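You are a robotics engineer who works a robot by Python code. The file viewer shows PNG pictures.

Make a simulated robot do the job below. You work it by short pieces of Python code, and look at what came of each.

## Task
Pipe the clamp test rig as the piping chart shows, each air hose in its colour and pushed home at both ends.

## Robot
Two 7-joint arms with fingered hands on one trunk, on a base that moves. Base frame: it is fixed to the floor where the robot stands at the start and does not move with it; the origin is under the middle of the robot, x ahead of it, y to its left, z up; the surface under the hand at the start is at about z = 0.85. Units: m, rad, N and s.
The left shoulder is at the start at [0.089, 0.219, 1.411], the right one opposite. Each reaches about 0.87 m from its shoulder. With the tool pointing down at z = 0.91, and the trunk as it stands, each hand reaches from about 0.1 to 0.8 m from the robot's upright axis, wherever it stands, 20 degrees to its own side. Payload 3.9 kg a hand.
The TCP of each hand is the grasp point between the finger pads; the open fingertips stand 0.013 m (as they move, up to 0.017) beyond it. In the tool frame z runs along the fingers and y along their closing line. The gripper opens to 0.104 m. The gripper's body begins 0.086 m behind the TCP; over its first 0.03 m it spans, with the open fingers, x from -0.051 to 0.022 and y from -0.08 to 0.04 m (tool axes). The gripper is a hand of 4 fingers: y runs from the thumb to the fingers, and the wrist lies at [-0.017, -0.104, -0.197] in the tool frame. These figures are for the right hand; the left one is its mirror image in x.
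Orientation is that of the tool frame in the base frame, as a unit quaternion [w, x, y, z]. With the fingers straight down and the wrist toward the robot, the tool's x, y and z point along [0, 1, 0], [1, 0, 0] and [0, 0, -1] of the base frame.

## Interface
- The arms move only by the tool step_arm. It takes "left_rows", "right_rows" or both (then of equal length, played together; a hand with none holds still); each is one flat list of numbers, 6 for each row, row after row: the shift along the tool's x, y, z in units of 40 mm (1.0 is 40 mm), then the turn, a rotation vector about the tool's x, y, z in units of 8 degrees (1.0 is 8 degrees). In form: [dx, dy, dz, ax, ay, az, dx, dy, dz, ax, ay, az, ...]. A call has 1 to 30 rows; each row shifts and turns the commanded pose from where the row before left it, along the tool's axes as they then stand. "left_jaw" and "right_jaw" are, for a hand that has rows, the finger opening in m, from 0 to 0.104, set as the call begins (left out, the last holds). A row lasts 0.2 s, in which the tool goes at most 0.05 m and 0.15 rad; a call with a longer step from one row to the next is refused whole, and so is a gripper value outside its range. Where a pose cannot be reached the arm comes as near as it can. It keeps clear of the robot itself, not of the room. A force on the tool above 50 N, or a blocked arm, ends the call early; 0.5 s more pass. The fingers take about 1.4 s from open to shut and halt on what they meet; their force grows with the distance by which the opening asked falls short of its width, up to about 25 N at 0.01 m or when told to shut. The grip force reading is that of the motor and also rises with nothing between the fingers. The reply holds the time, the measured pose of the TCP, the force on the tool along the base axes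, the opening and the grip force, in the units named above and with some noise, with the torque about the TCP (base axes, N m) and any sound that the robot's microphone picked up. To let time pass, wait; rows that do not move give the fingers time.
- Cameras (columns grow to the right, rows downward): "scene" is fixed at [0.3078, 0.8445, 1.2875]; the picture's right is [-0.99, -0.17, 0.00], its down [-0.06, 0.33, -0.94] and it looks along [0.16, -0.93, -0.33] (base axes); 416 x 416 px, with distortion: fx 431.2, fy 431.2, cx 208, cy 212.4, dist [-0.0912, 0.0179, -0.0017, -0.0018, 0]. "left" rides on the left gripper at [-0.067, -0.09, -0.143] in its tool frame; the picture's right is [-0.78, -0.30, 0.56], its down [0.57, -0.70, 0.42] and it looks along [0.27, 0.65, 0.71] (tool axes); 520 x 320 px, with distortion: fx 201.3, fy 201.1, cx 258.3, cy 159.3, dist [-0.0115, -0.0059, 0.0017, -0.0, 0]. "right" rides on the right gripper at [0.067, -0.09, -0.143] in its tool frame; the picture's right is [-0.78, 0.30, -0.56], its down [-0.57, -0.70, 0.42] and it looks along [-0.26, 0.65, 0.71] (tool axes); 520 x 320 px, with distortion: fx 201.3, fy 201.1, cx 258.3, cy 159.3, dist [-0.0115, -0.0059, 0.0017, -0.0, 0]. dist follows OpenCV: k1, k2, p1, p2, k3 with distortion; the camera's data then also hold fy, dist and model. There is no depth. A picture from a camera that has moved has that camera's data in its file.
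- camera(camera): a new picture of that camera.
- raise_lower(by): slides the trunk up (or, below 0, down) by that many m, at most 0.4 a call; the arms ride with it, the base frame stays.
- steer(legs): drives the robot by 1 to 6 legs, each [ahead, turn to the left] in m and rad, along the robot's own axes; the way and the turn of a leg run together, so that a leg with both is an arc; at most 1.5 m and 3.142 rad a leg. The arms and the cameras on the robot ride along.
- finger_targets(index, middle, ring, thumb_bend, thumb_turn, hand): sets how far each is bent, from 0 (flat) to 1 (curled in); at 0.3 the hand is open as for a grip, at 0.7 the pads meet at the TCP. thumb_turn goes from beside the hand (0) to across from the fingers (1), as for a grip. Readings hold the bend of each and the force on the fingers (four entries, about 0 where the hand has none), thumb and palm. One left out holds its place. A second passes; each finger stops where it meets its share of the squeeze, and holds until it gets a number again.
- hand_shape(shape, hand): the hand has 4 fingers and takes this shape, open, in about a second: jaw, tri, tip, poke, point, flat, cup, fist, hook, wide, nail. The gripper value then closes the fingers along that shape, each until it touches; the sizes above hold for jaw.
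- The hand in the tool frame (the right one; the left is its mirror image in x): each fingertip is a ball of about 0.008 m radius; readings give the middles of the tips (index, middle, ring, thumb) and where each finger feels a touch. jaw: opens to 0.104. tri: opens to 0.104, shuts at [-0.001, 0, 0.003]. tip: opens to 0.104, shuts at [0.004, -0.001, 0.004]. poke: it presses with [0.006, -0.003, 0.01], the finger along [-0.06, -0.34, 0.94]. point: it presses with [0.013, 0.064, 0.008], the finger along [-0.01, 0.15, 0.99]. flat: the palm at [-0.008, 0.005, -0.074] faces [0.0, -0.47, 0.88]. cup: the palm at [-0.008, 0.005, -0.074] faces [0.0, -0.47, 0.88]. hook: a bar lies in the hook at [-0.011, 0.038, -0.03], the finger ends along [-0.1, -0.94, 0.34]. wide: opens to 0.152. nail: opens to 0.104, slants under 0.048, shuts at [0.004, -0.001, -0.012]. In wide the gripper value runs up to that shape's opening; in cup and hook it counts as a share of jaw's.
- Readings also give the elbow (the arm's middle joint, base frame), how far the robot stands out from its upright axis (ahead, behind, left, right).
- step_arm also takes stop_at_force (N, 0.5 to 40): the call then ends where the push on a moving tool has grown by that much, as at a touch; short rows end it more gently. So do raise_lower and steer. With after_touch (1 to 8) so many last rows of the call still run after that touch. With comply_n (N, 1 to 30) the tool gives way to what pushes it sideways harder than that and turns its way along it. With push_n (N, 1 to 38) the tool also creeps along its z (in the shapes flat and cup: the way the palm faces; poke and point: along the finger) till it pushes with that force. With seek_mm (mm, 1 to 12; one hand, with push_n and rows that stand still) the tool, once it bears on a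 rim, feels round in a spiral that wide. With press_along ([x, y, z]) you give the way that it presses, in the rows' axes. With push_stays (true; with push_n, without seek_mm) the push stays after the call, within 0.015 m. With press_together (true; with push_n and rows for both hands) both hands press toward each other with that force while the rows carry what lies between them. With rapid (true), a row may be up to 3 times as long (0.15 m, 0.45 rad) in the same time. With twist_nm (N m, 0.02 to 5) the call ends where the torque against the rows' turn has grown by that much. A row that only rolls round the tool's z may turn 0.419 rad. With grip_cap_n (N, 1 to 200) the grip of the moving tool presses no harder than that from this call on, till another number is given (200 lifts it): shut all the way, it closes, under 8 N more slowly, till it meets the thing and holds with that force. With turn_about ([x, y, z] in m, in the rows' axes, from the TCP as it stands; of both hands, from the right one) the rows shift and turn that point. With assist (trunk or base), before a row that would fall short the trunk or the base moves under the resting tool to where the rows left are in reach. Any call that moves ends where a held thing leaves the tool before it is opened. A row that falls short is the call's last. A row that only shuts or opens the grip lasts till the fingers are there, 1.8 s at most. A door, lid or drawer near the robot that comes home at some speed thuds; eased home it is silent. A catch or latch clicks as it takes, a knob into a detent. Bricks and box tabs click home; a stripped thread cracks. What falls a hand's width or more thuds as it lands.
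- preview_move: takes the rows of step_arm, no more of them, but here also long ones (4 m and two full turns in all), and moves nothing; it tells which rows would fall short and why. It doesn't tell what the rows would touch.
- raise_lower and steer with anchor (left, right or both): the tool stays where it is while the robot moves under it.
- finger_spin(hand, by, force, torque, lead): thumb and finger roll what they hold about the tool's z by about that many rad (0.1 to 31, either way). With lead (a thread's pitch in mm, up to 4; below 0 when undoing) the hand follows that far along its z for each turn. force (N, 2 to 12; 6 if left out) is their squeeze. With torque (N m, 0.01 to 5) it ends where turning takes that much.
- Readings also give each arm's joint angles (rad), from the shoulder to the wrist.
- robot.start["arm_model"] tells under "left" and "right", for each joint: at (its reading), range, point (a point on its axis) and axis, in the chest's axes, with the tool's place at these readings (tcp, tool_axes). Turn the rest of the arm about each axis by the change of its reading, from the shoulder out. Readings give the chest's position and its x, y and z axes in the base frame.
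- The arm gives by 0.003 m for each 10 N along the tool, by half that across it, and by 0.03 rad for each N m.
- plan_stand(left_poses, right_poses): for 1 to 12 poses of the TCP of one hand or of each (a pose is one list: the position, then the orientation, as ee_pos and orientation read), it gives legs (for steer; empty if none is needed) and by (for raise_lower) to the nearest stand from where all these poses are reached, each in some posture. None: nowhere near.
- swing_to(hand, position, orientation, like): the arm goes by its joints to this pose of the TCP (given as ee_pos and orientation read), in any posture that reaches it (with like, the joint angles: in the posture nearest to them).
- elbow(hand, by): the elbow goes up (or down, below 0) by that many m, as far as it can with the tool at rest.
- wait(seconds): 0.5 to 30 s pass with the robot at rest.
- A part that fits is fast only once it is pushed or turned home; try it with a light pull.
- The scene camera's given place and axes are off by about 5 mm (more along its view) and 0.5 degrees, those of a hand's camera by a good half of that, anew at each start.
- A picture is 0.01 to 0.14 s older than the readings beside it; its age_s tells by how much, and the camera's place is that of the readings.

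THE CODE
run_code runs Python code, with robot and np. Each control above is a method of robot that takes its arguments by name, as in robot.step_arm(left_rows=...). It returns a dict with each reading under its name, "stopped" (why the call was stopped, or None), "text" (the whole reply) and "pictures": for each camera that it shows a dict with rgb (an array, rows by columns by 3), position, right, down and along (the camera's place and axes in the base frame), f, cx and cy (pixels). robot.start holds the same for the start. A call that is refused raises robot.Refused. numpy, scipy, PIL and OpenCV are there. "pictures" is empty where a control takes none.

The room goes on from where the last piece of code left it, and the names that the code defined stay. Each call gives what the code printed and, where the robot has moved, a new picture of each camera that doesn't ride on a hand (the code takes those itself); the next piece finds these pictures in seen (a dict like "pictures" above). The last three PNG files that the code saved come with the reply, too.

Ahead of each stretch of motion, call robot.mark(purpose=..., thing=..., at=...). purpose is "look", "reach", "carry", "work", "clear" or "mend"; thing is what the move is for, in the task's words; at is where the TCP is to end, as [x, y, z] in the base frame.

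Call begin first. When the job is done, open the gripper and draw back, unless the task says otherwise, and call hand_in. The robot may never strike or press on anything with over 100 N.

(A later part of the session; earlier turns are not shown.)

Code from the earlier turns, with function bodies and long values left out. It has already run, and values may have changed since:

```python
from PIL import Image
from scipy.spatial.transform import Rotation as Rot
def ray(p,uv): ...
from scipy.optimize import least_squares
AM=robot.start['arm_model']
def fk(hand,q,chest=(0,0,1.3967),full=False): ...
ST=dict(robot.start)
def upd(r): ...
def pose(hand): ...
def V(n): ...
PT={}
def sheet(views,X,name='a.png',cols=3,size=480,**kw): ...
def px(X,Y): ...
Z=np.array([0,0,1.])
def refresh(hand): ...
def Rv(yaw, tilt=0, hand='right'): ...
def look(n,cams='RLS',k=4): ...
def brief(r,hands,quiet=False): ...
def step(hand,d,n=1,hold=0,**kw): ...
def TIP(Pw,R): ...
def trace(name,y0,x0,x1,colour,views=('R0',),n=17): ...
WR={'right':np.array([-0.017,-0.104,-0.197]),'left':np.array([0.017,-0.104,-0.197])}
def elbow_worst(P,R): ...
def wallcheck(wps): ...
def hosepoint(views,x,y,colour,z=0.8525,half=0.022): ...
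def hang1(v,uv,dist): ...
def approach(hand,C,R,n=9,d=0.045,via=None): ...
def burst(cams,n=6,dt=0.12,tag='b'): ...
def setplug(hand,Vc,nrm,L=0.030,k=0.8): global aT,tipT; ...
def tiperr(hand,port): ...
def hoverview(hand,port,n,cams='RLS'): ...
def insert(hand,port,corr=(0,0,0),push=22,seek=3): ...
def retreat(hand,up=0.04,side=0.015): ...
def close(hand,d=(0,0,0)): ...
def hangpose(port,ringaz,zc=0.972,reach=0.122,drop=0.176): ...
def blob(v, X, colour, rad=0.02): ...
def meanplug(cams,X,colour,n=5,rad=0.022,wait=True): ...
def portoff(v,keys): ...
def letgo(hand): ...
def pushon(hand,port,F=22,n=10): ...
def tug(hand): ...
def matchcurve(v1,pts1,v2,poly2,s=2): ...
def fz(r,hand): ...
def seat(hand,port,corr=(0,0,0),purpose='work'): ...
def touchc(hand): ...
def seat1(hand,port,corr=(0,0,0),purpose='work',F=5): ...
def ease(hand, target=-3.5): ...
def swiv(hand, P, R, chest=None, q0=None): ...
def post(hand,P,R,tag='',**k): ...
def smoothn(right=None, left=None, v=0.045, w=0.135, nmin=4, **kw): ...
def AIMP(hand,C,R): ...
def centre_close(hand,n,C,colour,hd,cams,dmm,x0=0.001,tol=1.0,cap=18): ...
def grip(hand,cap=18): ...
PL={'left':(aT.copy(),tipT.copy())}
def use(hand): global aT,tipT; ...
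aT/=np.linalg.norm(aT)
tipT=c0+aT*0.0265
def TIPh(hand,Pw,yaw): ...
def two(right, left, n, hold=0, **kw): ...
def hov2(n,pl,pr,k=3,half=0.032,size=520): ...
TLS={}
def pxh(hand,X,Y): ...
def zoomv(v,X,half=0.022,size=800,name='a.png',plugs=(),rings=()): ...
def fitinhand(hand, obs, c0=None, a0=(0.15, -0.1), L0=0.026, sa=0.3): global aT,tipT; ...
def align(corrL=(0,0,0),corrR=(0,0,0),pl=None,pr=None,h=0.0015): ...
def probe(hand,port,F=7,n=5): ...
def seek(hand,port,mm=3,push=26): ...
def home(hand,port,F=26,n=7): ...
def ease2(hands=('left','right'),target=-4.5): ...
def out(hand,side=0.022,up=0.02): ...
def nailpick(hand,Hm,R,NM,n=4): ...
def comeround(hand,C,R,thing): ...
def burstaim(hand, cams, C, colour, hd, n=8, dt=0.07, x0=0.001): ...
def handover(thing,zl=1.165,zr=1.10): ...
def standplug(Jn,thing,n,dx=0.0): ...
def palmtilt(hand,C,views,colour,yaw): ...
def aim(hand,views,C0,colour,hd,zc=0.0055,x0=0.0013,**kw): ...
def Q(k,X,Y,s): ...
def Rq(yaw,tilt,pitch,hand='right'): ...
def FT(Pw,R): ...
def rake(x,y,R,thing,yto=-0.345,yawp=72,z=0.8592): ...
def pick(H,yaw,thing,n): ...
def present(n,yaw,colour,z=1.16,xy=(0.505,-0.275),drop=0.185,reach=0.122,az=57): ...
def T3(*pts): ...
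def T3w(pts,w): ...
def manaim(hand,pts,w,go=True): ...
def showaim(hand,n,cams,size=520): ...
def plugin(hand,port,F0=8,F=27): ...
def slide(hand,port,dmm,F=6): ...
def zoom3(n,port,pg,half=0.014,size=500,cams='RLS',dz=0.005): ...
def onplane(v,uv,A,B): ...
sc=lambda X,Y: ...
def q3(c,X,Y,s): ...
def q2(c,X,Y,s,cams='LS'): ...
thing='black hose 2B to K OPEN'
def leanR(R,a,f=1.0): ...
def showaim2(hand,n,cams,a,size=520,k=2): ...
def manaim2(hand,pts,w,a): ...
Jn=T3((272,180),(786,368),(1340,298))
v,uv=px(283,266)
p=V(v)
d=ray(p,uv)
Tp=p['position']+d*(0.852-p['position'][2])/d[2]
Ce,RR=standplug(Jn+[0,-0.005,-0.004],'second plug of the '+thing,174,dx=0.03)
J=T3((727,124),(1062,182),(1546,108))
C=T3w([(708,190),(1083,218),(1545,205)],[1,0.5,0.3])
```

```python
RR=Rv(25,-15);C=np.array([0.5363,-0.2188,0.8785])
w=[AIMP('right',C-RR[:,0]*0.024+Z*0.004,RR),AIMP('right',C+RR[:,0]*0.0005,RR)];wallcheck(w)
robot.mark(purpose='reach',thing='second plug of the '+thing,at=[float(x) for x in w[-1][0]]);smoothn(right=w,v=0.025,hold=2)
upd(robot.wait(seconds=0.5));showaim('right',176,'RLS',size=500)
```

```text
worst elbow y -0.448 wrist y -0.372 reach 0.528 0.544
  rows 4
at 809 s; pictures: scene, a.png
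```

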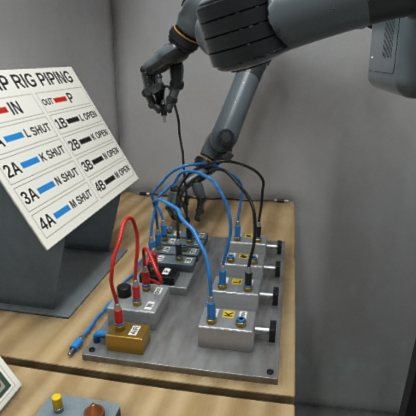

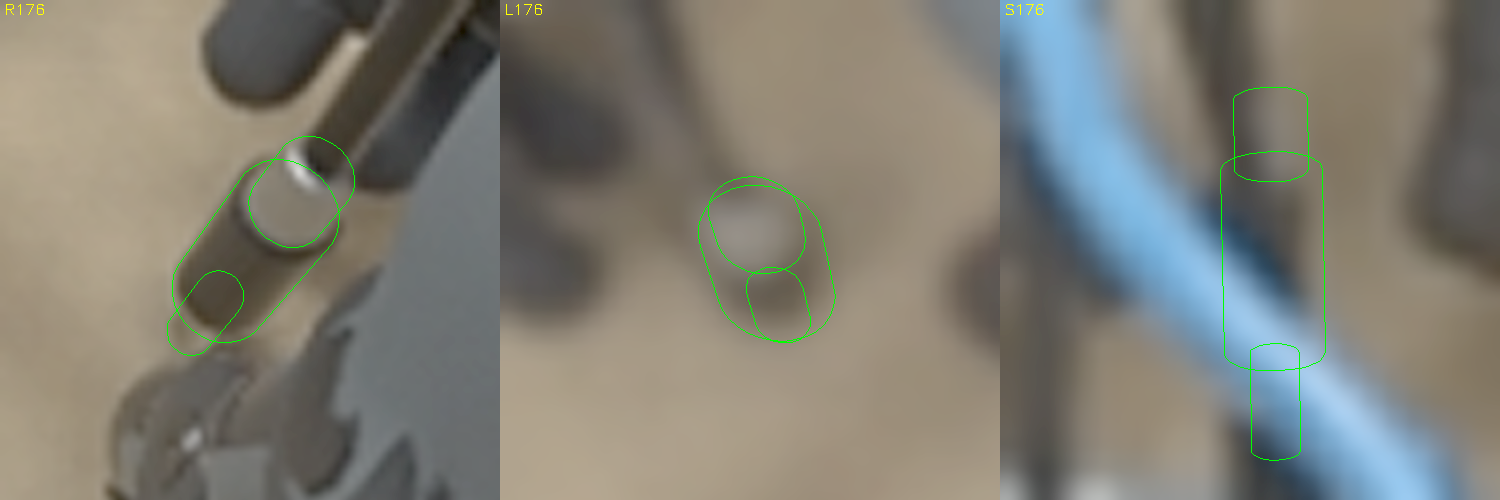

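```python
C,d=manaim('right',[(255,245),(755,264),(1258,260)],[1,0.35,0.3]);P,R=pose('right');dt=R.T@d
if abs(dt[0])>0.0007: step('right',R@np.array([dt[0],dt[1]*0.5,0]),n=1,hold=2);showaim('right',177,'RLS',size=500)
else: grip('right');print(touchc('right'))
```

```text
in hand [-1.4  1.9  5.5] shift (tool) [0.1 1.4 0. ]
  813.1 right [0.5356, -0.2167, 0.8847] F [-0.1, -0.7, 0.0] open 0.0049 grip 12.4 ff [4.8, 6.5, 0.1, 0.0, 11.6, 0.0]
  tips [[0.0077, 0.0103, 0.0029], [-0.0109, 0.007, 0.0043], [0.0002, -0.0122, 0.0023]] touch [[0.0041, 0.0053, 0.0023], [-0.0074, 0.0042, 0.0065], None, [0.0007, -0.0056, 0.0033]]
[-0.0012  0.0011  0.004 ]
at 813 s; pictures: scene
```

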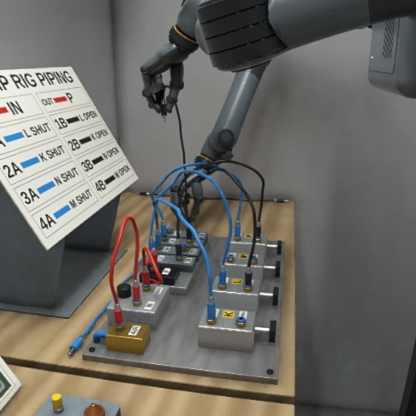

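```python
c0=touchc('right');a=np.array([-0.2,-0.08,1]);a/=np.linalg.norm(a);PL['right']=(a,c0+a*0.0265)
wr=[TIPh('right',p,y) for p,y in(([0.57,-0.205,0.95],27),([0.598,-0.15,1.05],30),([0.585,-0.06,1.105],28),([0.522,0.014,1.10],22),([0.497,0.019,1.02],20),(PT['2B']+Z*0.008,20))]
wl=[TIPh('left',p,y) for p,y in(([0.56,-0.06,1.165],-20),([0.56,0.03,1.16],-15),([0.535,0.15,1.145],0),([0.47,0.265,1.09],20),([0.388,0.31,1.005],36),(PT['KO']+Z*0.008,40))]
wallcheck(wr)
robot.mark(purpose='carry',thing=thing,at=[float(x) for x in wr[-1][0]])
two(wr,wl,30,dur=[1.0,1.0,1.0,1.1,1.1,1.3],dry=True)
```

```text
worst elbow y -0.459 wrist y -0.32 reach 0.393 0.52
   right max step 0.032 0.03
   worst elbow -0.46
   left max step 0.035 0.085
   plug distance [0.33 0.3  0.25 0.22 0.21 0.23 0.27 0.31 0.31 0.3 ]
right hand would fall short: row 18, 21, 25 (row 18: joint 3, 5 at its end (1 is at the shoulder); short by 0.018 m and 0.052 rad; another posture of the arm reaches the last pose; with assist the robot looks for a place from which the rows are in reach)
left fingertips at the last pose, as now bent (base frame): [[0.357, 0.278, 0.95], [0.345, 0.293, 0.948], [0.311, 0.302, 1.011], [0.338, 0.273, 0.95]]
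right fingertips at the last pose, as now bent (base frame): [[0.501, 0.027, 0.949], [0.505, 0.009, 0.944], [0.498, -0.026, 1.001], [0.483, 0.013, 0.946]]
at 813 s; pictures: scene
```

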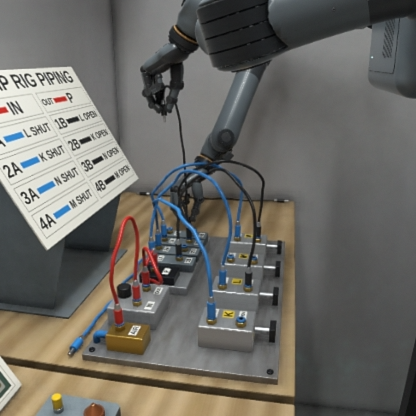

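```python
import io,contextlib
def dry(wr,wl,dur,n=30):
    f=io.StringIO()
    with contextlib.redirect_stdout(f): two(wr,wl,n,dur=dur,dry=True)
    return [l for l in f.getvalue().split('\n') if 'short' in l or 'every' in l or 'elbow' in l or 'step' in l]
dur=[1.0,1.0,1.0,1.1,1.1,1.3]
for ys,x4,z4 in (((27,30,30,30,28,25),0.522,1.10),((27,30,32,36,33,25),0.525,1.095),((27,30,30,30,28,25),0.54,1.09),((27,30,34,42,38,30),0.53,1.09)):
    wr=[TIPh('right',p,y) for p,y in zip(([0.57,-0.205,0.95],[0.598,-0.15,1.05],[0.588,-0.06,1.10],[x4,0.014,z4],[0.499,0.019,1.01],PT['2B']+Z*0.008),ys)]
    print(ys,x4,[l[:170] for l in dry(wr,wl,dur)])
print(ST['right_joints'] if 'right_joints' in ST else [k for k in ST if 'joint' in k])
```

```text
(27, 30, 30, 30, 28, 25) 0.522 ['   right max step 0.032 0.03', '   worst elbow -0.46', '   left max step 0.035 0.085', "right hand would fall short: row 21, 22, 23, 24, 25, 26, 27, 28, 29 (row 21: the arm would meet the robot's body; short by 0.026 m and 0.017 rad; another posture of the a"]
(27, 30, 32, 36, 33, 25) 0.525 ['   right max step 0.032 0.03', '   worst elbow -0.46', '   left max step 0.035 0.085', 'right hand would fall short: row 25, 27 (row 25: joint 3, 5 at its end (1 is at the shoulder); short by 0.01 m and 0.035 rad; another posture of the arm reaches the last ']
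(27, 30, 30, 30, 28, 25) 0.54 ['   right max step 0.032 0.03', '   worst elbow -0.46', '   left max step 0.035 0.085', "right hand would fall short: row 21, 22, 23, 24, 25, 26, 27, 28, 29 (row 21: the arm would meet the robot's body; short by 0.019 m and 0.0 rad; another posture of the arm"]
(27, 30, 34, 42, 38, 30) 0.53 ['   right max step 0.032 0.043', '   worst elbow -0.46', '   left max step 0.035 0.085', 'right hand would fall short: row 28 (row 28: joint 3, 5 at its end (1 is at the shoulder); short by 0.011 m and 0.035 rad; another posture of the arm reaches the last pos']
['left_joint angles', 'right_joint angles', "right joints allow a turn about the tool's z of", "left joints allow a turn about the tool's z of"]
at 813 s; pictures: scene
```

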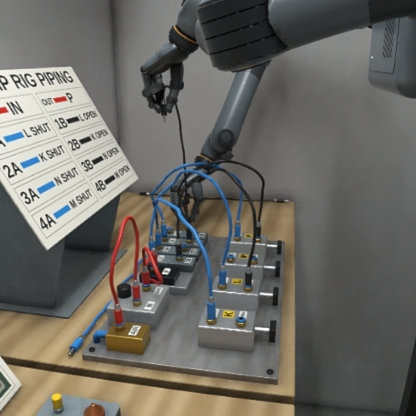

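```python
am=robot.start['arm_model']['right']
print(am['range'])
wr=[TIPh('right',p,y) for p,y in zip(([0.57,-0.205,0.95],[0.598,-0.15,1.05],[0.588,-0.06,1.10],[0.525,0.014,1.095],[0.499,0.019,1.01],PT['2B']+Z*0.008),(27,30,30,28,25,22))]
for w in [pose('right')]+wr: post('right',*w)
for x in swiv('right',*pose('right')): print(x[0],np.round(x[1],3),np.round(x[2],2),round(x[3],2),x[4],round(x[5],4))
```

```text
[[-1.15192, 2.96706], [-0.40143, 2.56563], [-2.56563, 2.56563], [0.03491, 2.51327], [-2.86234, 2.86234], [-2.00713, 2.00713], [-3.00197, 3.00197]]
 right feasible swivel [] elbow y [] | best margin -0.18 j 3 sw 0 ey -0.297 err 0.0
 right feasible swivel [] elbow y [] | best margin -0.24 j 3 sw 0 ey -0.282 err 0.0
 right feasible swivel [] elbow y [] | best margin -0.28 j 3 sw 0 ey -0.243 err 0.0
 right feasible swivel [] elbow y [] | best margin -0.16 j 3 sw 0 ey -0.191 err 0.0
 right feasible swivel [] elbow y [] | best margin -0.04 j 3 sw 10 ey -0.099 err 0.0
 right feasible swivel [] elbow y [] | best margin -0.09 j 5 sw 20 ey -0.036 err 0.0
 right feasible swivel [] elbow y [] | best margin -0.24 j 3 sw 30 ey -0.001 err 0.0
0 [ 0.37  -0.297  1.408] [ 1.54  0.59 -2.74  1.58  2.11  0.58  0.4 ] -0.18 3 0.0
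10 [ 0.377 -0.263  1.406] [ 1.57  0.47 -2.87  1.57  2.15  0.69  0.5 ] -0.31 3 0.0
20 [ 0.38  -0.23   1.399] [ 1.58  0.34 -3.    1.56  2.21  0.79  0.6 ] -0.43 3 0.0
30 [ 0.379 -0.198  1.387] [ 1.58  0.21 -3.12  1.55  2.28  0.89  0.69] -0.55 3 0.0
40 [ 0.373 -0.168  1.372] [ 1.56  0.08 -3.24  1.55  2.36  0.98  0.79] -0.68 3 0.0
50 [ 0.364 -0.142  1.353] [ 1.52 -0.05 -3.37  1.54  2.44  1.06  0.89] -0.81 3 0.0
60 [ 0.35  -0.119  1.332] [ 1.47 -0.16 -3.51  1.53  2.52  1.13  0.98] -0.95 3 0.0
70 [ 0.334 -0.102  1.308] [ 1.39 -0.27 -3.67  1.52  2.61  1.2   1.08] -1.11 3 0.0
80 [ 0.315 -0.09   1.284] [ 1.29 -0.36 -3.85  1.5   2.71  1.25  1.19] -1.28 3 0.0
90 [ 0.295 -0.083  1.259] [ 1.17 -0.43 -4.04  1.49  2.8   1.29  1.29] -1.48 3 0.0
100 [ 0.273 -0.082  1.234] [ 1.02 -0.48 -4.26  1.48  2.9   1.33  1.4 ] -1.69 3 0.0
110 [ 0.251 -0.086  1.21 ] [ 0.86 -0.5  -4.49  1.46  3.    1.35  1.5 ] -1.92 3 0.0
120 [ 0.23  -0.096  1.188] [ 0.71 -0.49 -4.72  1.44  3.1   1.36  1.61] -2.16 3 0.0
130 [ 0.209 -0.11   1.168] [ 0.56 -0.45 -4.95  1.41  3.2   1.36  1.71] -2.38 3 0.0
at 813 s; pictures: none, as the robot has not moved
```

```python
def swiv2(hand,P,R,q0,sws,chest=None):
    chest=np.array(ST['chest position']) if chest is None else np.array(chest);rg=np.array(AM[hand]['range']);q=np.array(q0)
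    m=1 if hand=='right' else -1;S=chest+[0.075,-0.222*m,0.005];W=P+R@WR[hand];u=(W-S)/np.linalg.norm(W-S);dn=-Z+u*u[2];dn/=np.linalg.norm(dn);o=np.cross(u,dn);o*=np.sign(-m*o[1]);out_=[]
    el=fk(hand,q,chest,True)[2][3];cur=np.degrees(np.arctan2((el-S)@o,(el-S)@dn))
    for sw in sws:
        e=np.cos(np.radians(sw))*dn+np.sin(np.radians(sw))*o;nn=np.cross(u,e)
        def f(q):
            p,r,pts=fk(hand,q,chest,True);return np.r_[p-P,0.2*Rot.from_matrix(r@R.T).as_rotvec(),(pts[3]-S)@nn*0.5]
        s=least_squares(f,q,max_nfev=60);q=s.x;el=fk(hand,q,chest,True)[2][3]
        mg=np.minimum(q-rg[:,0],rg[:,1]-q);out_.append((sw,el,q,mg.min(),int(mg.argmin())+1,np.linalg.norm(s.fun)))
    return cur,out_
cur,o=swiv2('right',*pose('right'),ST['right_joint angles'],range(140,30,-10));print(cur)
for x in o: print(x[0],np.round(x[1],3),np.round(x[2],2),round(x[3],2),x[4],round(x[5],4))
```

```text
148.13712314995547
140 [ 0.308 -0.405  1.37 ] [ 1.2   1.   -1.98  1.49  2.79  0.   -0.82] 0.08 5 0.0005
130 [ 0.293 -0.418  1.356] [ 1.11  1.04 -1.88  1.53  2.46  0.   -0.57] 0.4 5 0.0094
120 [ 0.259 -0.438  1.323] [ 0.9   1.08 -1.79  1.52  0.66 -0.    1.07] 0.78 3 0.0091
110 [ 0.243 -0.444  1.308] [ 0.79  1.09 -1.68  1.5   0.35 -0.    1.31] 0.89 3 0.0002
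100 [ 0.22  -0.448  1.286] [ 0.62  1.08 -1.37  1.6   0.99 -0.22  0.54] 0.91 4 0.0
90 [ 0.198 -0.446  1.261] [ 0.48  1.03 -1.14  1.6   1.07 -0.34  0.34] 0.91 4 0.0
80 [ 0.179 -0.438  1.236] [ 0.36  0.95 -0.94  1.6   1.08 -0.46  0.21] 0.92 4 0.0
70 [ 0.162 -0.425  1.212] [ 0.26  0.87 -0.76  1.59  1.05 -0.56  0.1 ] 0.92 4 0.0
60 [ 0.147 -0.407  1.189] [ 0.18  0.76 -0.61  1.58  1.01 -0.67  0.01] 0.93 4 0.0
50 [ 0.135 -0.385  1.168] [ 0.13  0.65 -0.47  1.57  0.96 -0.77 -0.08] 0.94 4 0.0
40 [ 0.127 -0.359  1.15 ] [ 0.09  0.53 -0.35  1.56  0.9  -0.86 -0.17] 0.93 2 0.0
at 813 s; pictures: none, as the robot has not moved
```

```python
for w in [wr[0],TIPh('right',[0.57,-0.205,0.95],35),TIPh('right',[0.555,-0.21,0.90],27),TIPh('right',[0.59,-0.18,1.0],30),wr[1]]:
    cur,o=swiv2('right',*w,ST['right_joint angles'],range(150,60,-10));print('---')
    for x in o[::2]: print(x[0],np.round(x[1],3),np.round(x[2],2),round(x[3],2),x[4],round(x[5],4))
```

```text
---
150 [ 0.324 -0.384  1.463] [ 1.61  1.01 -2.32  1.75  2.44  0.18 -0.3 ] 0.24 3 0.0
130 [ 0.297 -0.422  1.429] [ 1.4   1.15 -2.01  1.64  3.04  0.   -1.08] -0.18 5 0.0152
110 [ 0.249 -0.456  1.361] [ 0.96  1.22 -1.67  1.52 -0.66  0.12  2.33] 0.67 7 0.0
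90 [ 0.213 -0.459  1.3  ] [ 0.59  1.13 -1.05  1.44 -1.38  0.41  2.78] 0.22 7 0.0
70 [ 0.181 -0.44   1.24 ] [ 0.34  0.94 -0.61  1.42 -1.7   0.65  2.79] 0.21 7 0.0
---
150 [ 0.324 -0.385  1.459] [ 1.6   1.01 -2.41  1.74  1.78  0.23  0.24] 0.16 3 0.0
130 [ 0.288 -0.431  1.416] [ 1.32  1.17 -2.01  1.75  1.59 -0.    0.21] 0.55 3 0.0026
110 [ 0.248 -0.457  1.363] [ 0.95  1.23 -1.54  1.76  1.37 -0.22  0.23] 0.75 4 0.0
90 [ 0.212 -0.461  1.302] [ 0.59  1.14 -1.05  1.75  1.31 -0.47  0.08] 0.76 4 0.0
70 [ 0.181 -0.441  1.242] [ 0.35  0.96 -0.68  1.73  1.2  -0.7  -0.05] 0.78 4 0.0
---
150 [ 0.327 -0.386  1.423] [ 1.46  0.97 -2.28  1.68  2.35  0.24 -0.28] 0.29 3 0.0
130 [ 0.295 -0.423  1.389] [ 1.23  1.1  -1.9   1.55  3.15  0.   -1.28] -0.29 5 0.0098
110 [ 0.242 -0.453  1.331] [ 0.85  1.16 -1.67  1.58  0.17 -0.03  1.44] 0.9 3 0.0042
90 [ 0.199 -0.457  1.281] [ 0.51  1.1  -1.15  1.7   0.89 -0.32  0.5 ] 0.81 4 0.0
70 [ 0.162 -0.436  1.225] [ 0.27  0.92 -0.75  1.7   0.96 -0.56  0.18] 0.81 4 0.0
---
150 [ 0.325 -0.371  1.497] [ 1.76  1.   -2.36  1.78  2.38  0.11 -0.18] 0.21 3 0.0
130 [ 0.292 -0.426  1.44 ] [ 1.45  1.18 -2.13  1.74  0.61 -0.    1.32] 0.43 3 0.01
110 [ 0.26  -0.453  1.391] [ 1.1   1.25 -1.65  1.83  1.01 -0.24  0.74] 0.68 4 0.0
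90 [ 0.227 -0.46   1.325] [ 0.71  1.17 -1.11  1.83  1.11 -0.5   0.43] 0.68 4 0.0
70 [ 0.2   -0.443  1.258] [ 0.44  0.99 -0.72  1.81  1.06 -0.74  0.24] 0.7 4 0.0
---
150 [ 0.323 -0.353  1.532] [ 1.91  0.97 -2.35  1.76  2.87  0.   -0.55] -0.0 5 0.0021
130 [ 0.296 -0.414  1.476] [ 1.63  1.17 -2.24  1.78  0.33 -0.    1.69] 0.33 3 0.0052
110 [ 0.269 -0.447  1.418] [ 1.24  1.26 -1.68  1.9   1.05 -0.32  0.8 ] 0.61 4 0.0
90 [ 0.243 -0.457  1.346] [ 0.83  1.19 -1.14  1.9   1.11 -0.58  0.54] 0.61 4 0.0
70 [ 0.22  -0.441  1.274] [ 0.54  1.   -0.74  1.88  1.04 -0.82  0.37] 0.63 4 0.0
at 813 s; pictures: none, as the robot has not moved
```

```python
w1=TIPh('right',[0.575,-0.205,0.94],38);cur,o=swiv2('right',*w1,ST['right_joint angles'],range(150,70,-10))
print([(x[0],round(x[1][1],3),round(x[1][2],3),round(x[2][4],2)) for x in o])
assert min(x[1][1] for x in o)>-0.462
smoothn(right=[w1],left=[TIPh('left',[0.56,-0.065,1.16],-20)],v=0.04);print(ST['right_joint angles'],ST['right_elbow'])
r=upd(robot.elbow(hand='right',by=float(1.29-ST['right_elbow'][2])));brief(r,('right','left'));print(ST['right_joint angles'],ST['right_elbow'],r['text'][:200])
wr=[TIPh('right',p,y) for p,y in zip(([0.598,-0.15,1.05],[0.588,-0.06,1.10],[0.525,0.014,1.095],[0.499,0.019,1.01],PT['2B']+Z*0.008),(34,30,26,22,20))]
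wl=[TIPh('left',p,y) for p,y in(([0.56,0.03,1.16],-15),([0.535,0.15,1.145],0),([0.47,0.265,1.09],20),([0.388,0.31,1.005],36),(PT['KO']+Z*0.008,40))]
dur=[1.1,1.0,1.1,1.1,1.3];print(dry(wr,wl,dur,26))
```

```text
[(150, np.float64(-0.382), np.float64(1.446), np.float64(1.53)), (140, np.float64(-0.406), np.float64(1.428), np.float64(1.35)), (130, np.float64(-0.426), np.float64(1.406), np.float64(0.95)), (120, np.float64(-0.439), np.float64(1.379), np.float64(0.26)), (110, np.float64(-0.446), np.float64(1.351), np.float64(-0.33)), (100, np.float64(-0.449), np.float64(1.322), np.float64(-0.74)), (90, np.float64(-0.447), np.float64(1.294), np.float64(-1.03)), (80, np.float64(-0.441), np.float64(1.266), np.float64(-1.26))]
  rows 4
  ELBOW near wall 0.515
[1.166, 1.162, -1.763, 1.676, 1.883, -0.152, -0.202] [0.2821, -0.437, 1.3889]
  ELBOW near wall 0.525
  816.1 right [0.5755, -0.205, 0.9714] F [0.6, 0.0, 0.0] open 0.0049 grip 12.4 ff [5.3, 6.9, 0.1, 0.0, 11.7, 0.0]
  816.1 left [0.5554, -0.0625, 1.1901] F [-0.3, 0.2, 0.3] open 0.0032 grip 17.8 ff [10.4, 11.9, 0.0, 0.1, 16.5, 0.0]
[0.632, 1.11, -1.065, 1.684, 1.449, -0.482, -0.091] [0.2228, -0.454, 1.2963] t: 816.1
left_ee_pos: [0.5554, -0.0625, 1.1901]
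left_orientation: [0.076, 0.816, 0.572, -0.039]
left_force: [-0.3, 0.2, 0.3]
left_wrist_torque: [-0.01, 0.01, 0.02]
left_opening: 0.0032
left_grasp_forc
['   right max step 0.03 0.018', '   worst elbow -0.452', '   left max step 0.035 0.084', 'every row is in reach']
at 816 s; pictures: scene
```

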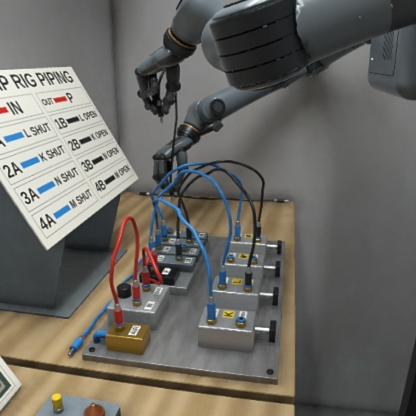

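```python
robot.mark(purpose='carry',thing=thing,at=[float(x) for x in wr[-1][0]])
r=two(wr,wl,26,hold=3,dur=dur);hov2(178,'KO','2B')
```

```text
right max step 0.03 0.018
   worst elbow -0.452
   left max step 0.035 0.084
   plug distance [0.26 0.23 0.21 0.22 0.24 0.28 0.31 0.31 0.3 ]
  822.0 right [0.4926, 0.0162, 0.9509] F [0.5, 1.1, 1.5] open 0.0002 grip 17.6 ff [11.2, 11.4, 0.0, 0.0, 17.9, 0.0]
  822.0 left [0.3444, 0.2774, 0.9533] F [0.0, 0.3, -0.2] open 0.0032 grip 18.3 ff [11.2, 12.4, 0.1, 0.0, 16.0, 0.1]
   err right [-1.  -0.4  2.3]
   err left [ 1.  -0.2  1.7]
left tip-port mm [ 0.9 -0.3  9.7] touch centre [1.4 4.3 4.4] [11.2, 12.4, 0.1, 0.0, 16.0, 0.1]
right tip-port mm [-1.1 -0.5 10.3] touch centre [0.1 1.6 5.1] [11.2, 11.4, 0.0, 0.0, 17.9, 0.0]
at 822 s; pictures: scene, a.png, b.png
```

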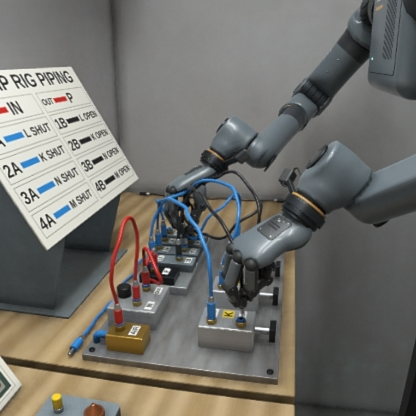

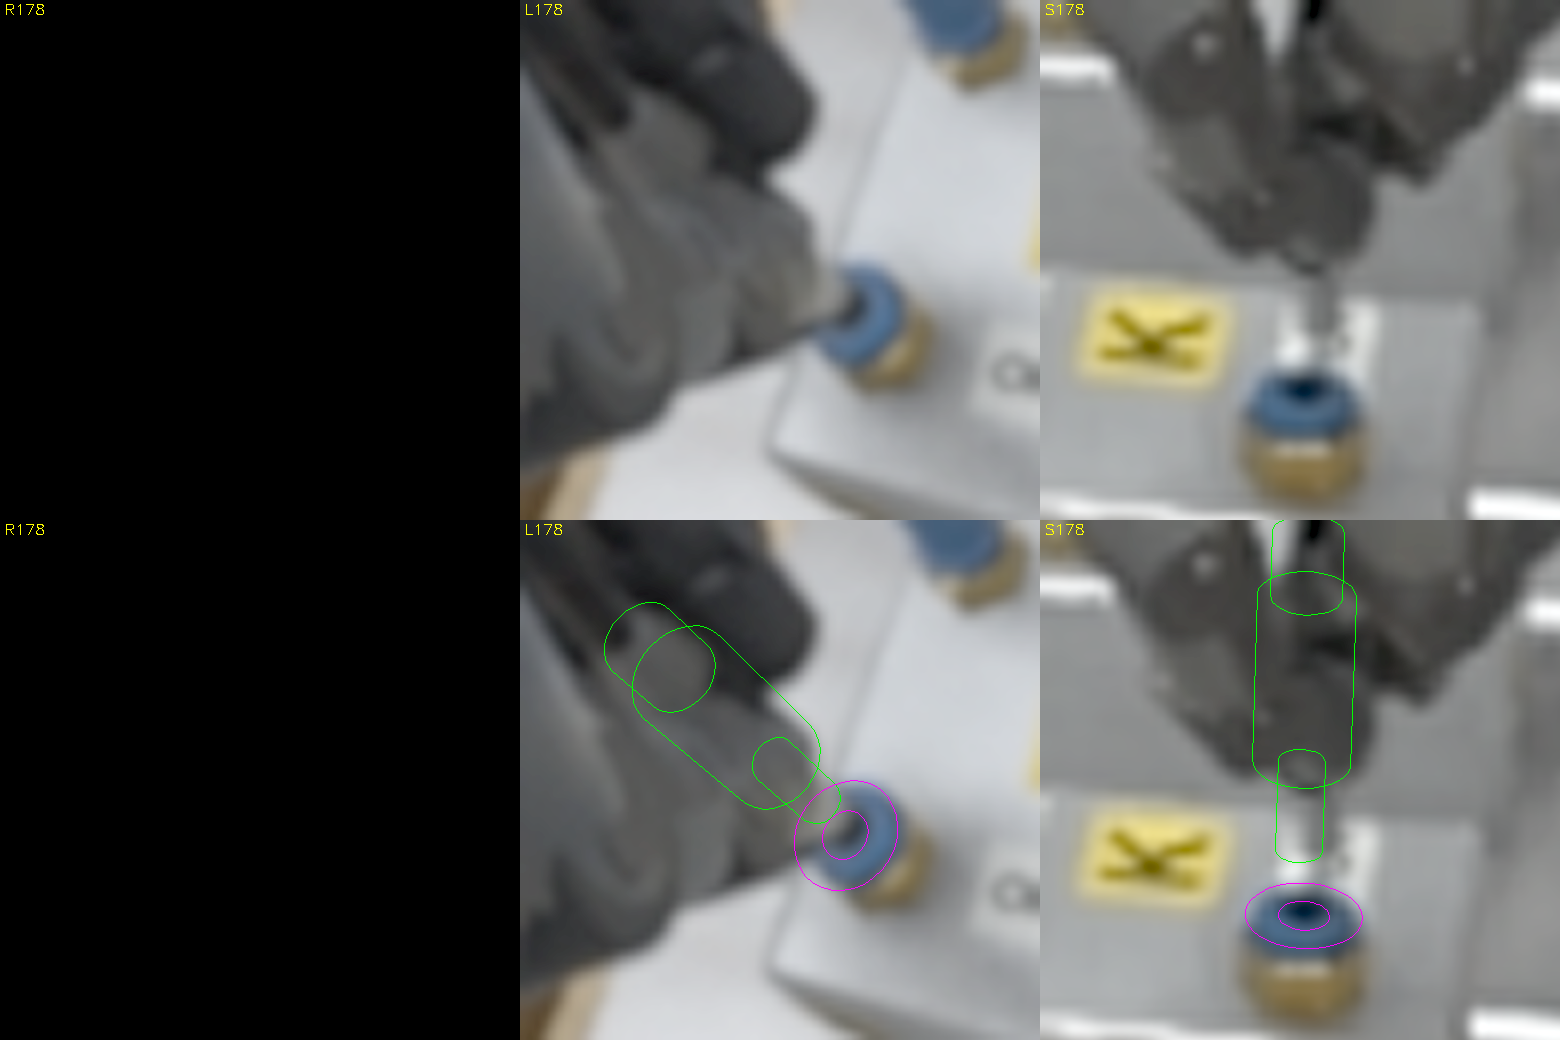

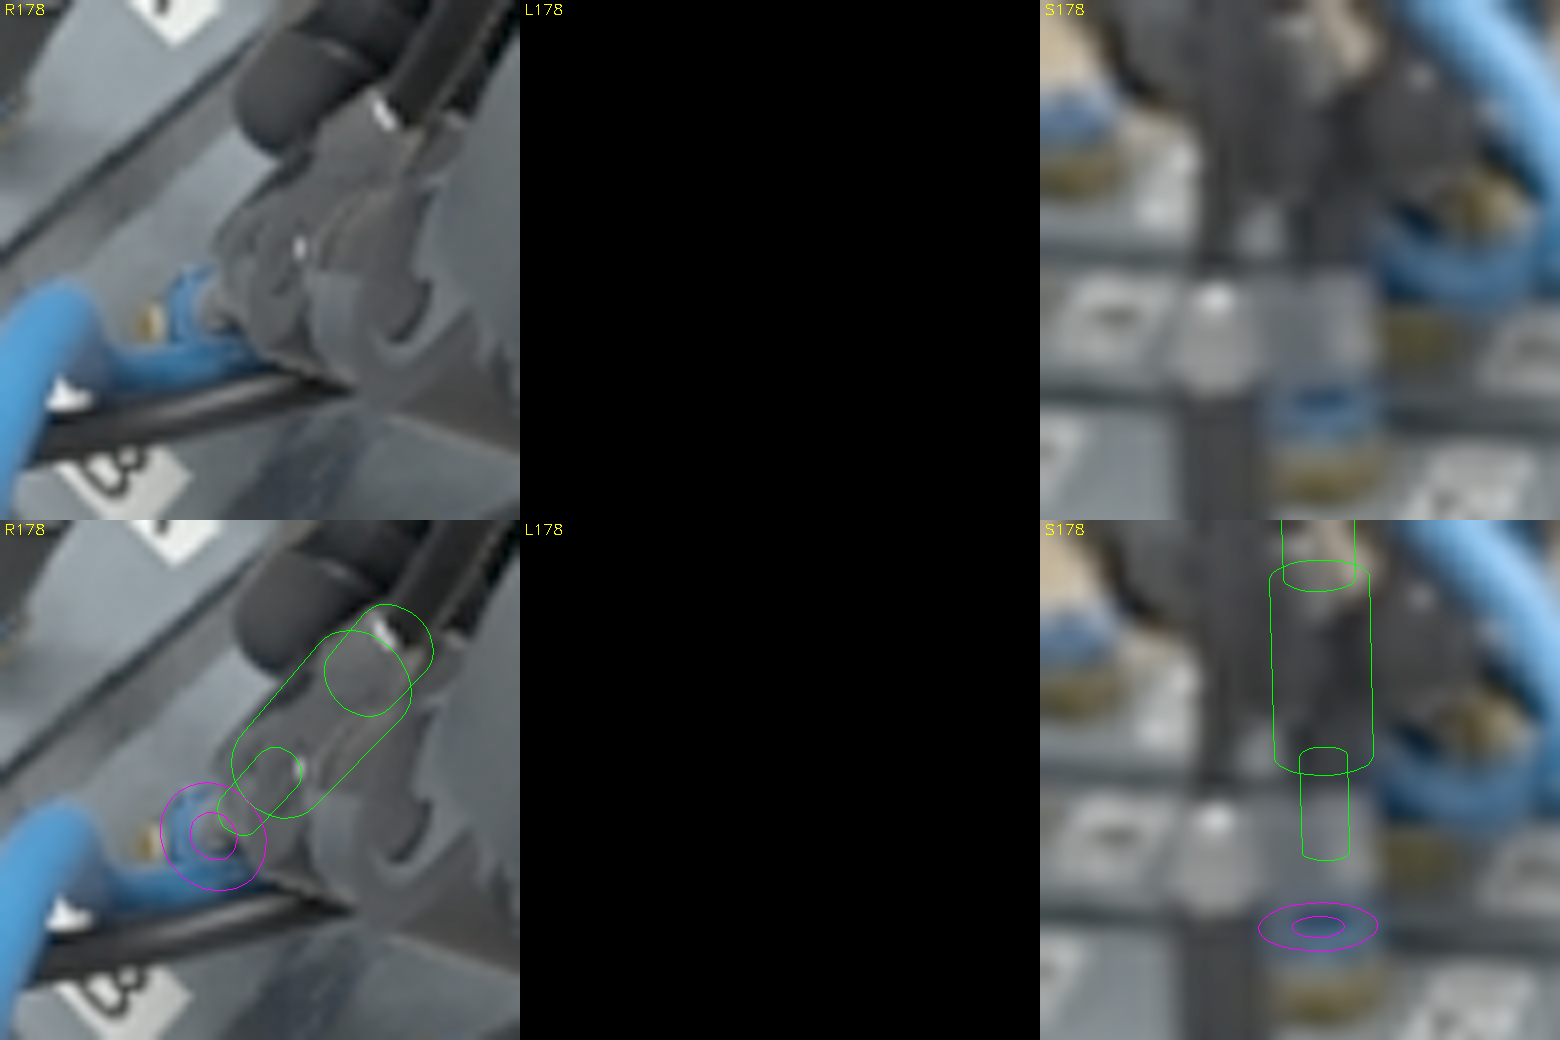

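```python
def pgs(hand):
    use(hand);P,R=refresh(hand);return [(P+R@(tipT-aT*0.025),R@aT)]
zoom3(178,'KO',pgs('left'),half=0.03,size=600,dz=0.024,cams='LS');Image.open('a.png').save('c.png');TLL={k:list(TLS[k]) for k in 'LS'}
zoom3(178,'2B',pgs('right'),half=0.03,size=600,dz=0.024,cams='RS');TLR={k:list(TLS[k]) for k in 'RS'}
Image.fromarray(np.vstack([V('R178')['rgb'],V('L178')['rgb']])).resize((1040,1280),Image.BICUBIC).save('b.png')
```

```text
at 822 s; pictures: c.png, a.png, b.png
```

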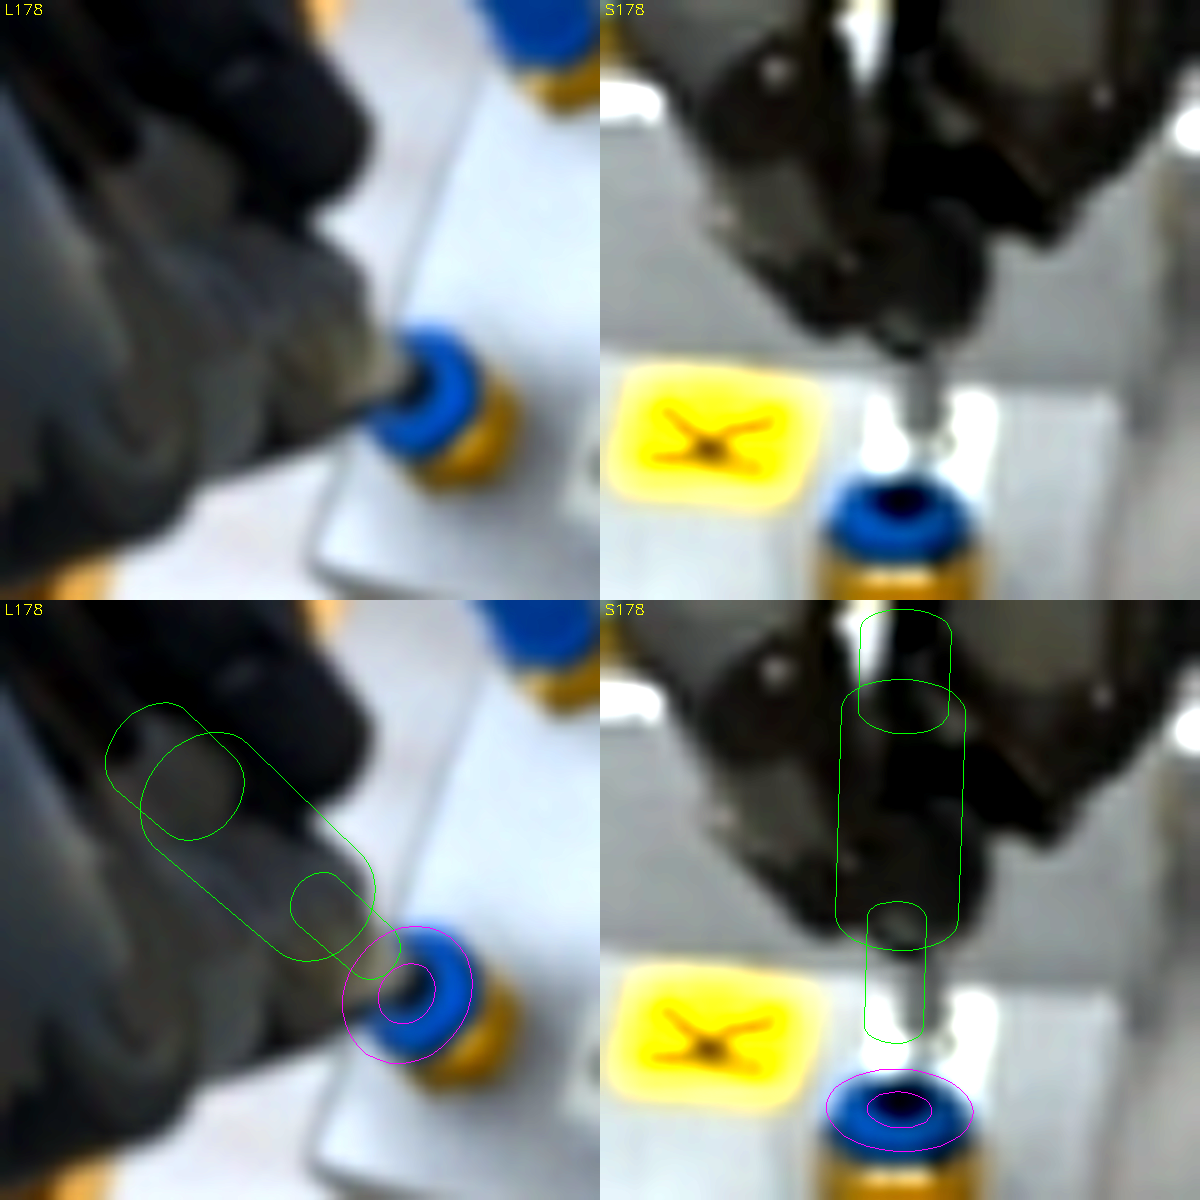

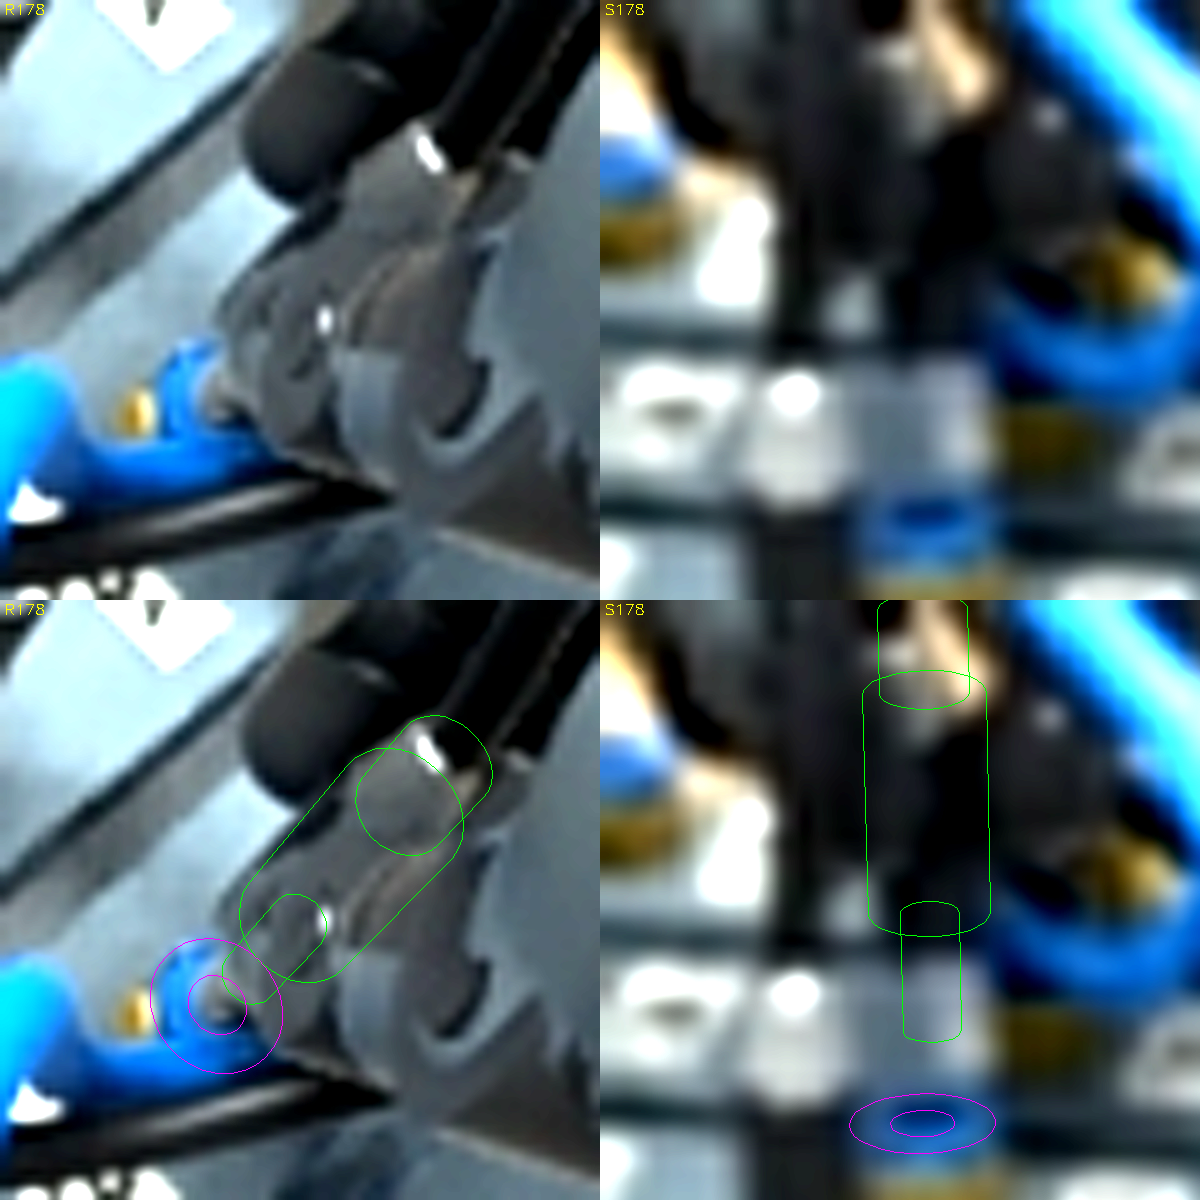

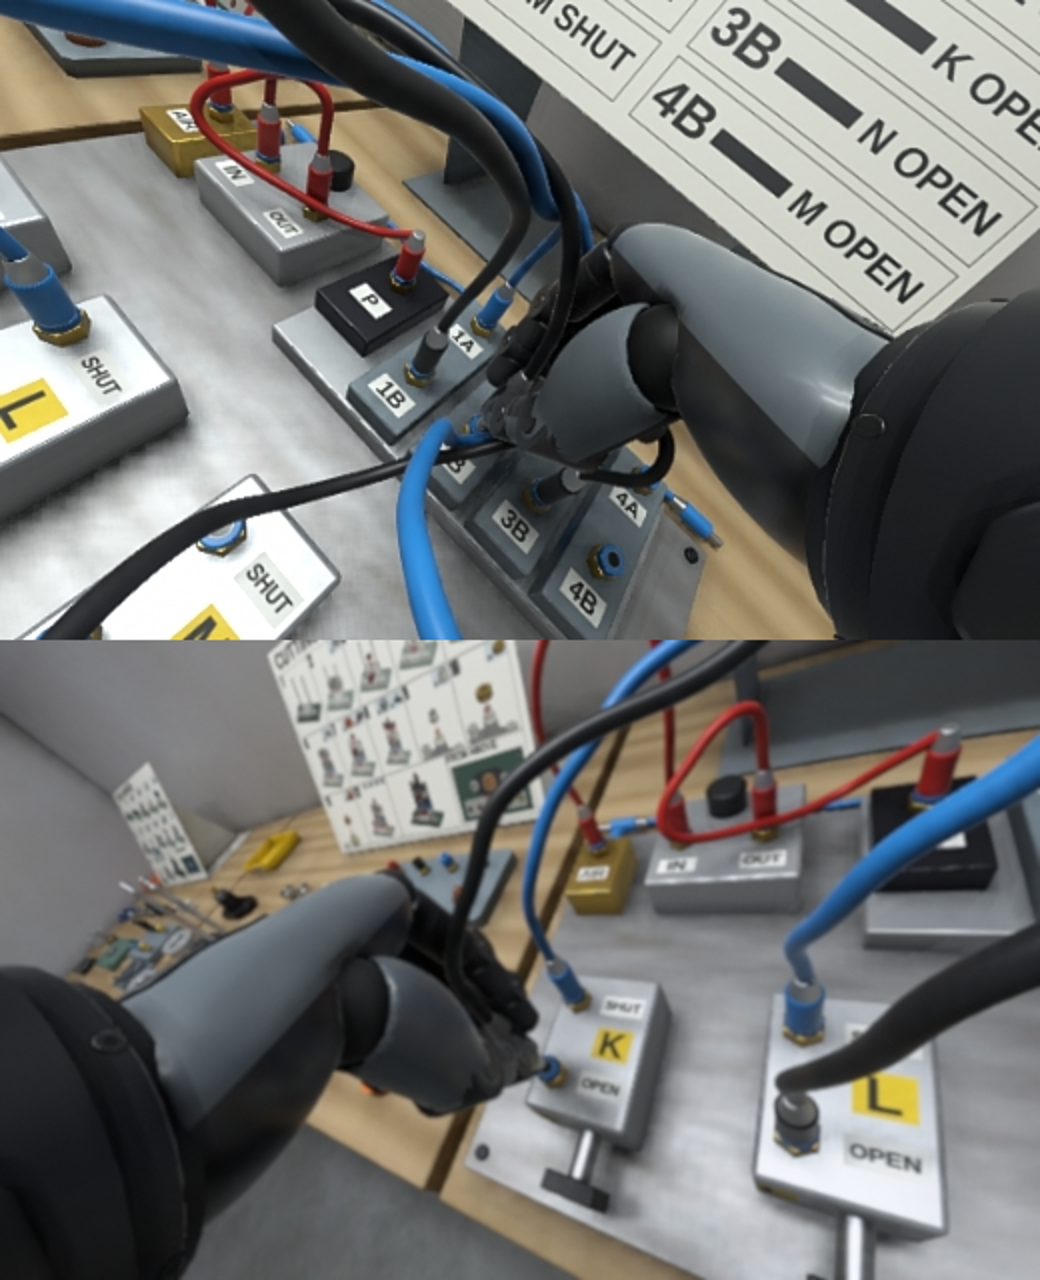

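```python
TLS.update(TLL)
fitinhand('left',[q2('L',378,358,0.0),q2('L',135,152,0.047),q2('L',335,228,'e'),q2('S',913,428,0.0),q2('S',912,55,0.047)],a0=(0.13,-0.11),L0=0.027,sa=0.08)
print((tiperr('left','KO')*1000).round(1),pose('left')[1]@aT)
TLS.update(TLR)
fitinhand('right',[q2('R',222,300,'e','RS'),q2('R',298,215,'e','RS'),q2('R',440,160,0.047,'RS'),q2('R',228,383,0.0,'RS'),q2('S',938,345,0.0125,'RS'),q2('S',888,40,0.047,'RS')],a0=(-0.15,-0.1),L0=0.027,sa=0.1)
print((tiperr('right','2B')*1000).round(1),pose('right')[1]@aT)
zoom3(178,'KO',pgs('left'),half=0.03,size=450,dz=0.024,cams='LS');A=np.array(Image.open('a.png'))[450:]
zoom3(178,'2B',pgs('right'),half=0.03,size=450,dz=0.024,cams='RS');B=np.array(Image.open('a.png'))[450:];Image.fromarray(np.hstack([A,B])).save('a.png')
```

```text
c0 [1.4 4.3 4.4] x [ 0.11 -0.12 27.83  0.67 -0.42] res [ 0.7  0.5 -0.1 -0.3  0.9 -1.6  0.6 -0.6 -1.4] tip [ 5.2  0.7 31.8]
[ 0.4 -0.9  8.5] [-0.0075 -0.0548 -0.9985]
  c0 [0.1 1.6 5.1] x [-0.17 -0.12 28.55 -1.    0.27] res [-0.2 -0.4 -0.  -0.4 -0.2  0.3 -0.6  0.2  1.5 -0.9] tip [-5.6 -1.6 33. ]
[-1.9  0.7  7.3] [-0.0513  0.0088 -0.9986]
at 822 s; pictures: a.png
```

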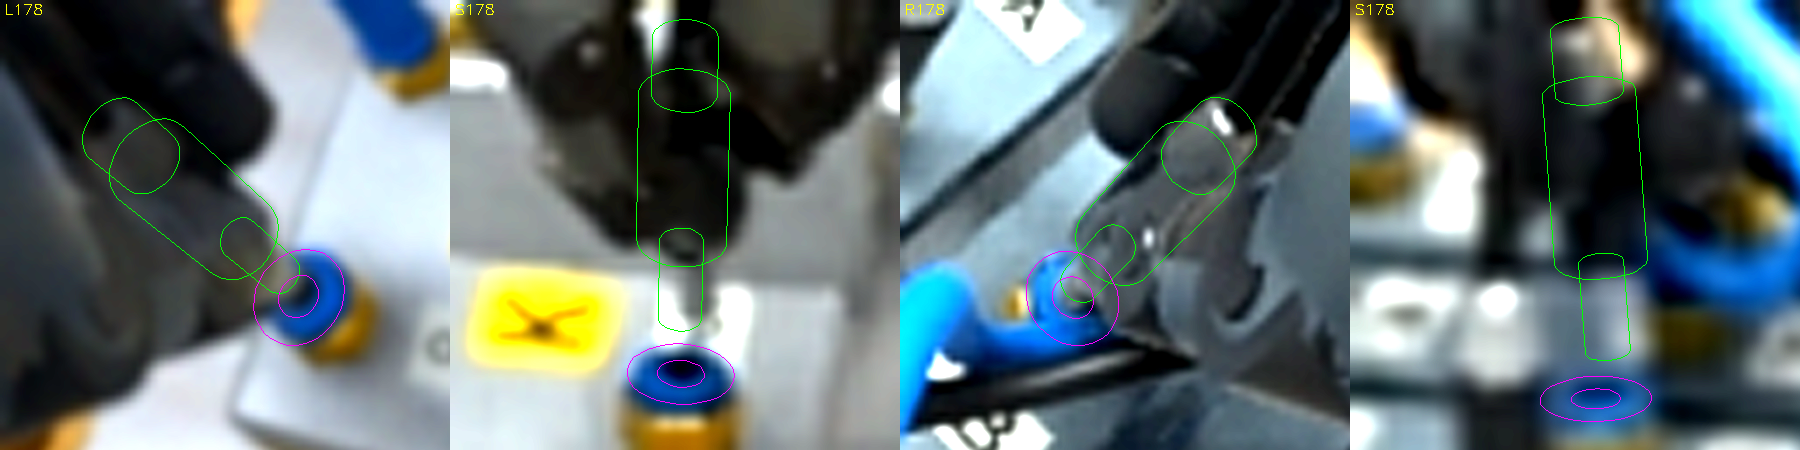

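```python
align(corrL=(-0.8,0.3,0),corrR=(-0.3,0,0),pl='KO',pr='2B',h=0.002);look(179,'RLS',3)
def close2(n,pl,pr,half=0.018,dz=0.01,size=440):
    o=[]
    if pl: zoom3(n,pl,pgs('left'),half=half,size=size,dz=dz,cams='LS');o.append(np.array(Image.open('a.png')))
    if pr: zoom3(n,pr,pgs('right'),half=half,size=size,dz=dz,cams='RS');o.append(np.array(Image.open('a.png')))
    Image.fromarray(np.hstack(o)).save('a.png')
close2(179,'KO','2B')
```

```text
left tip-port mm [ 1.1 -0.1  2.1]
   right tip-port mm [ 0.4 -1.2  0.2]
at 823 s; pictures: scene, a.png
```

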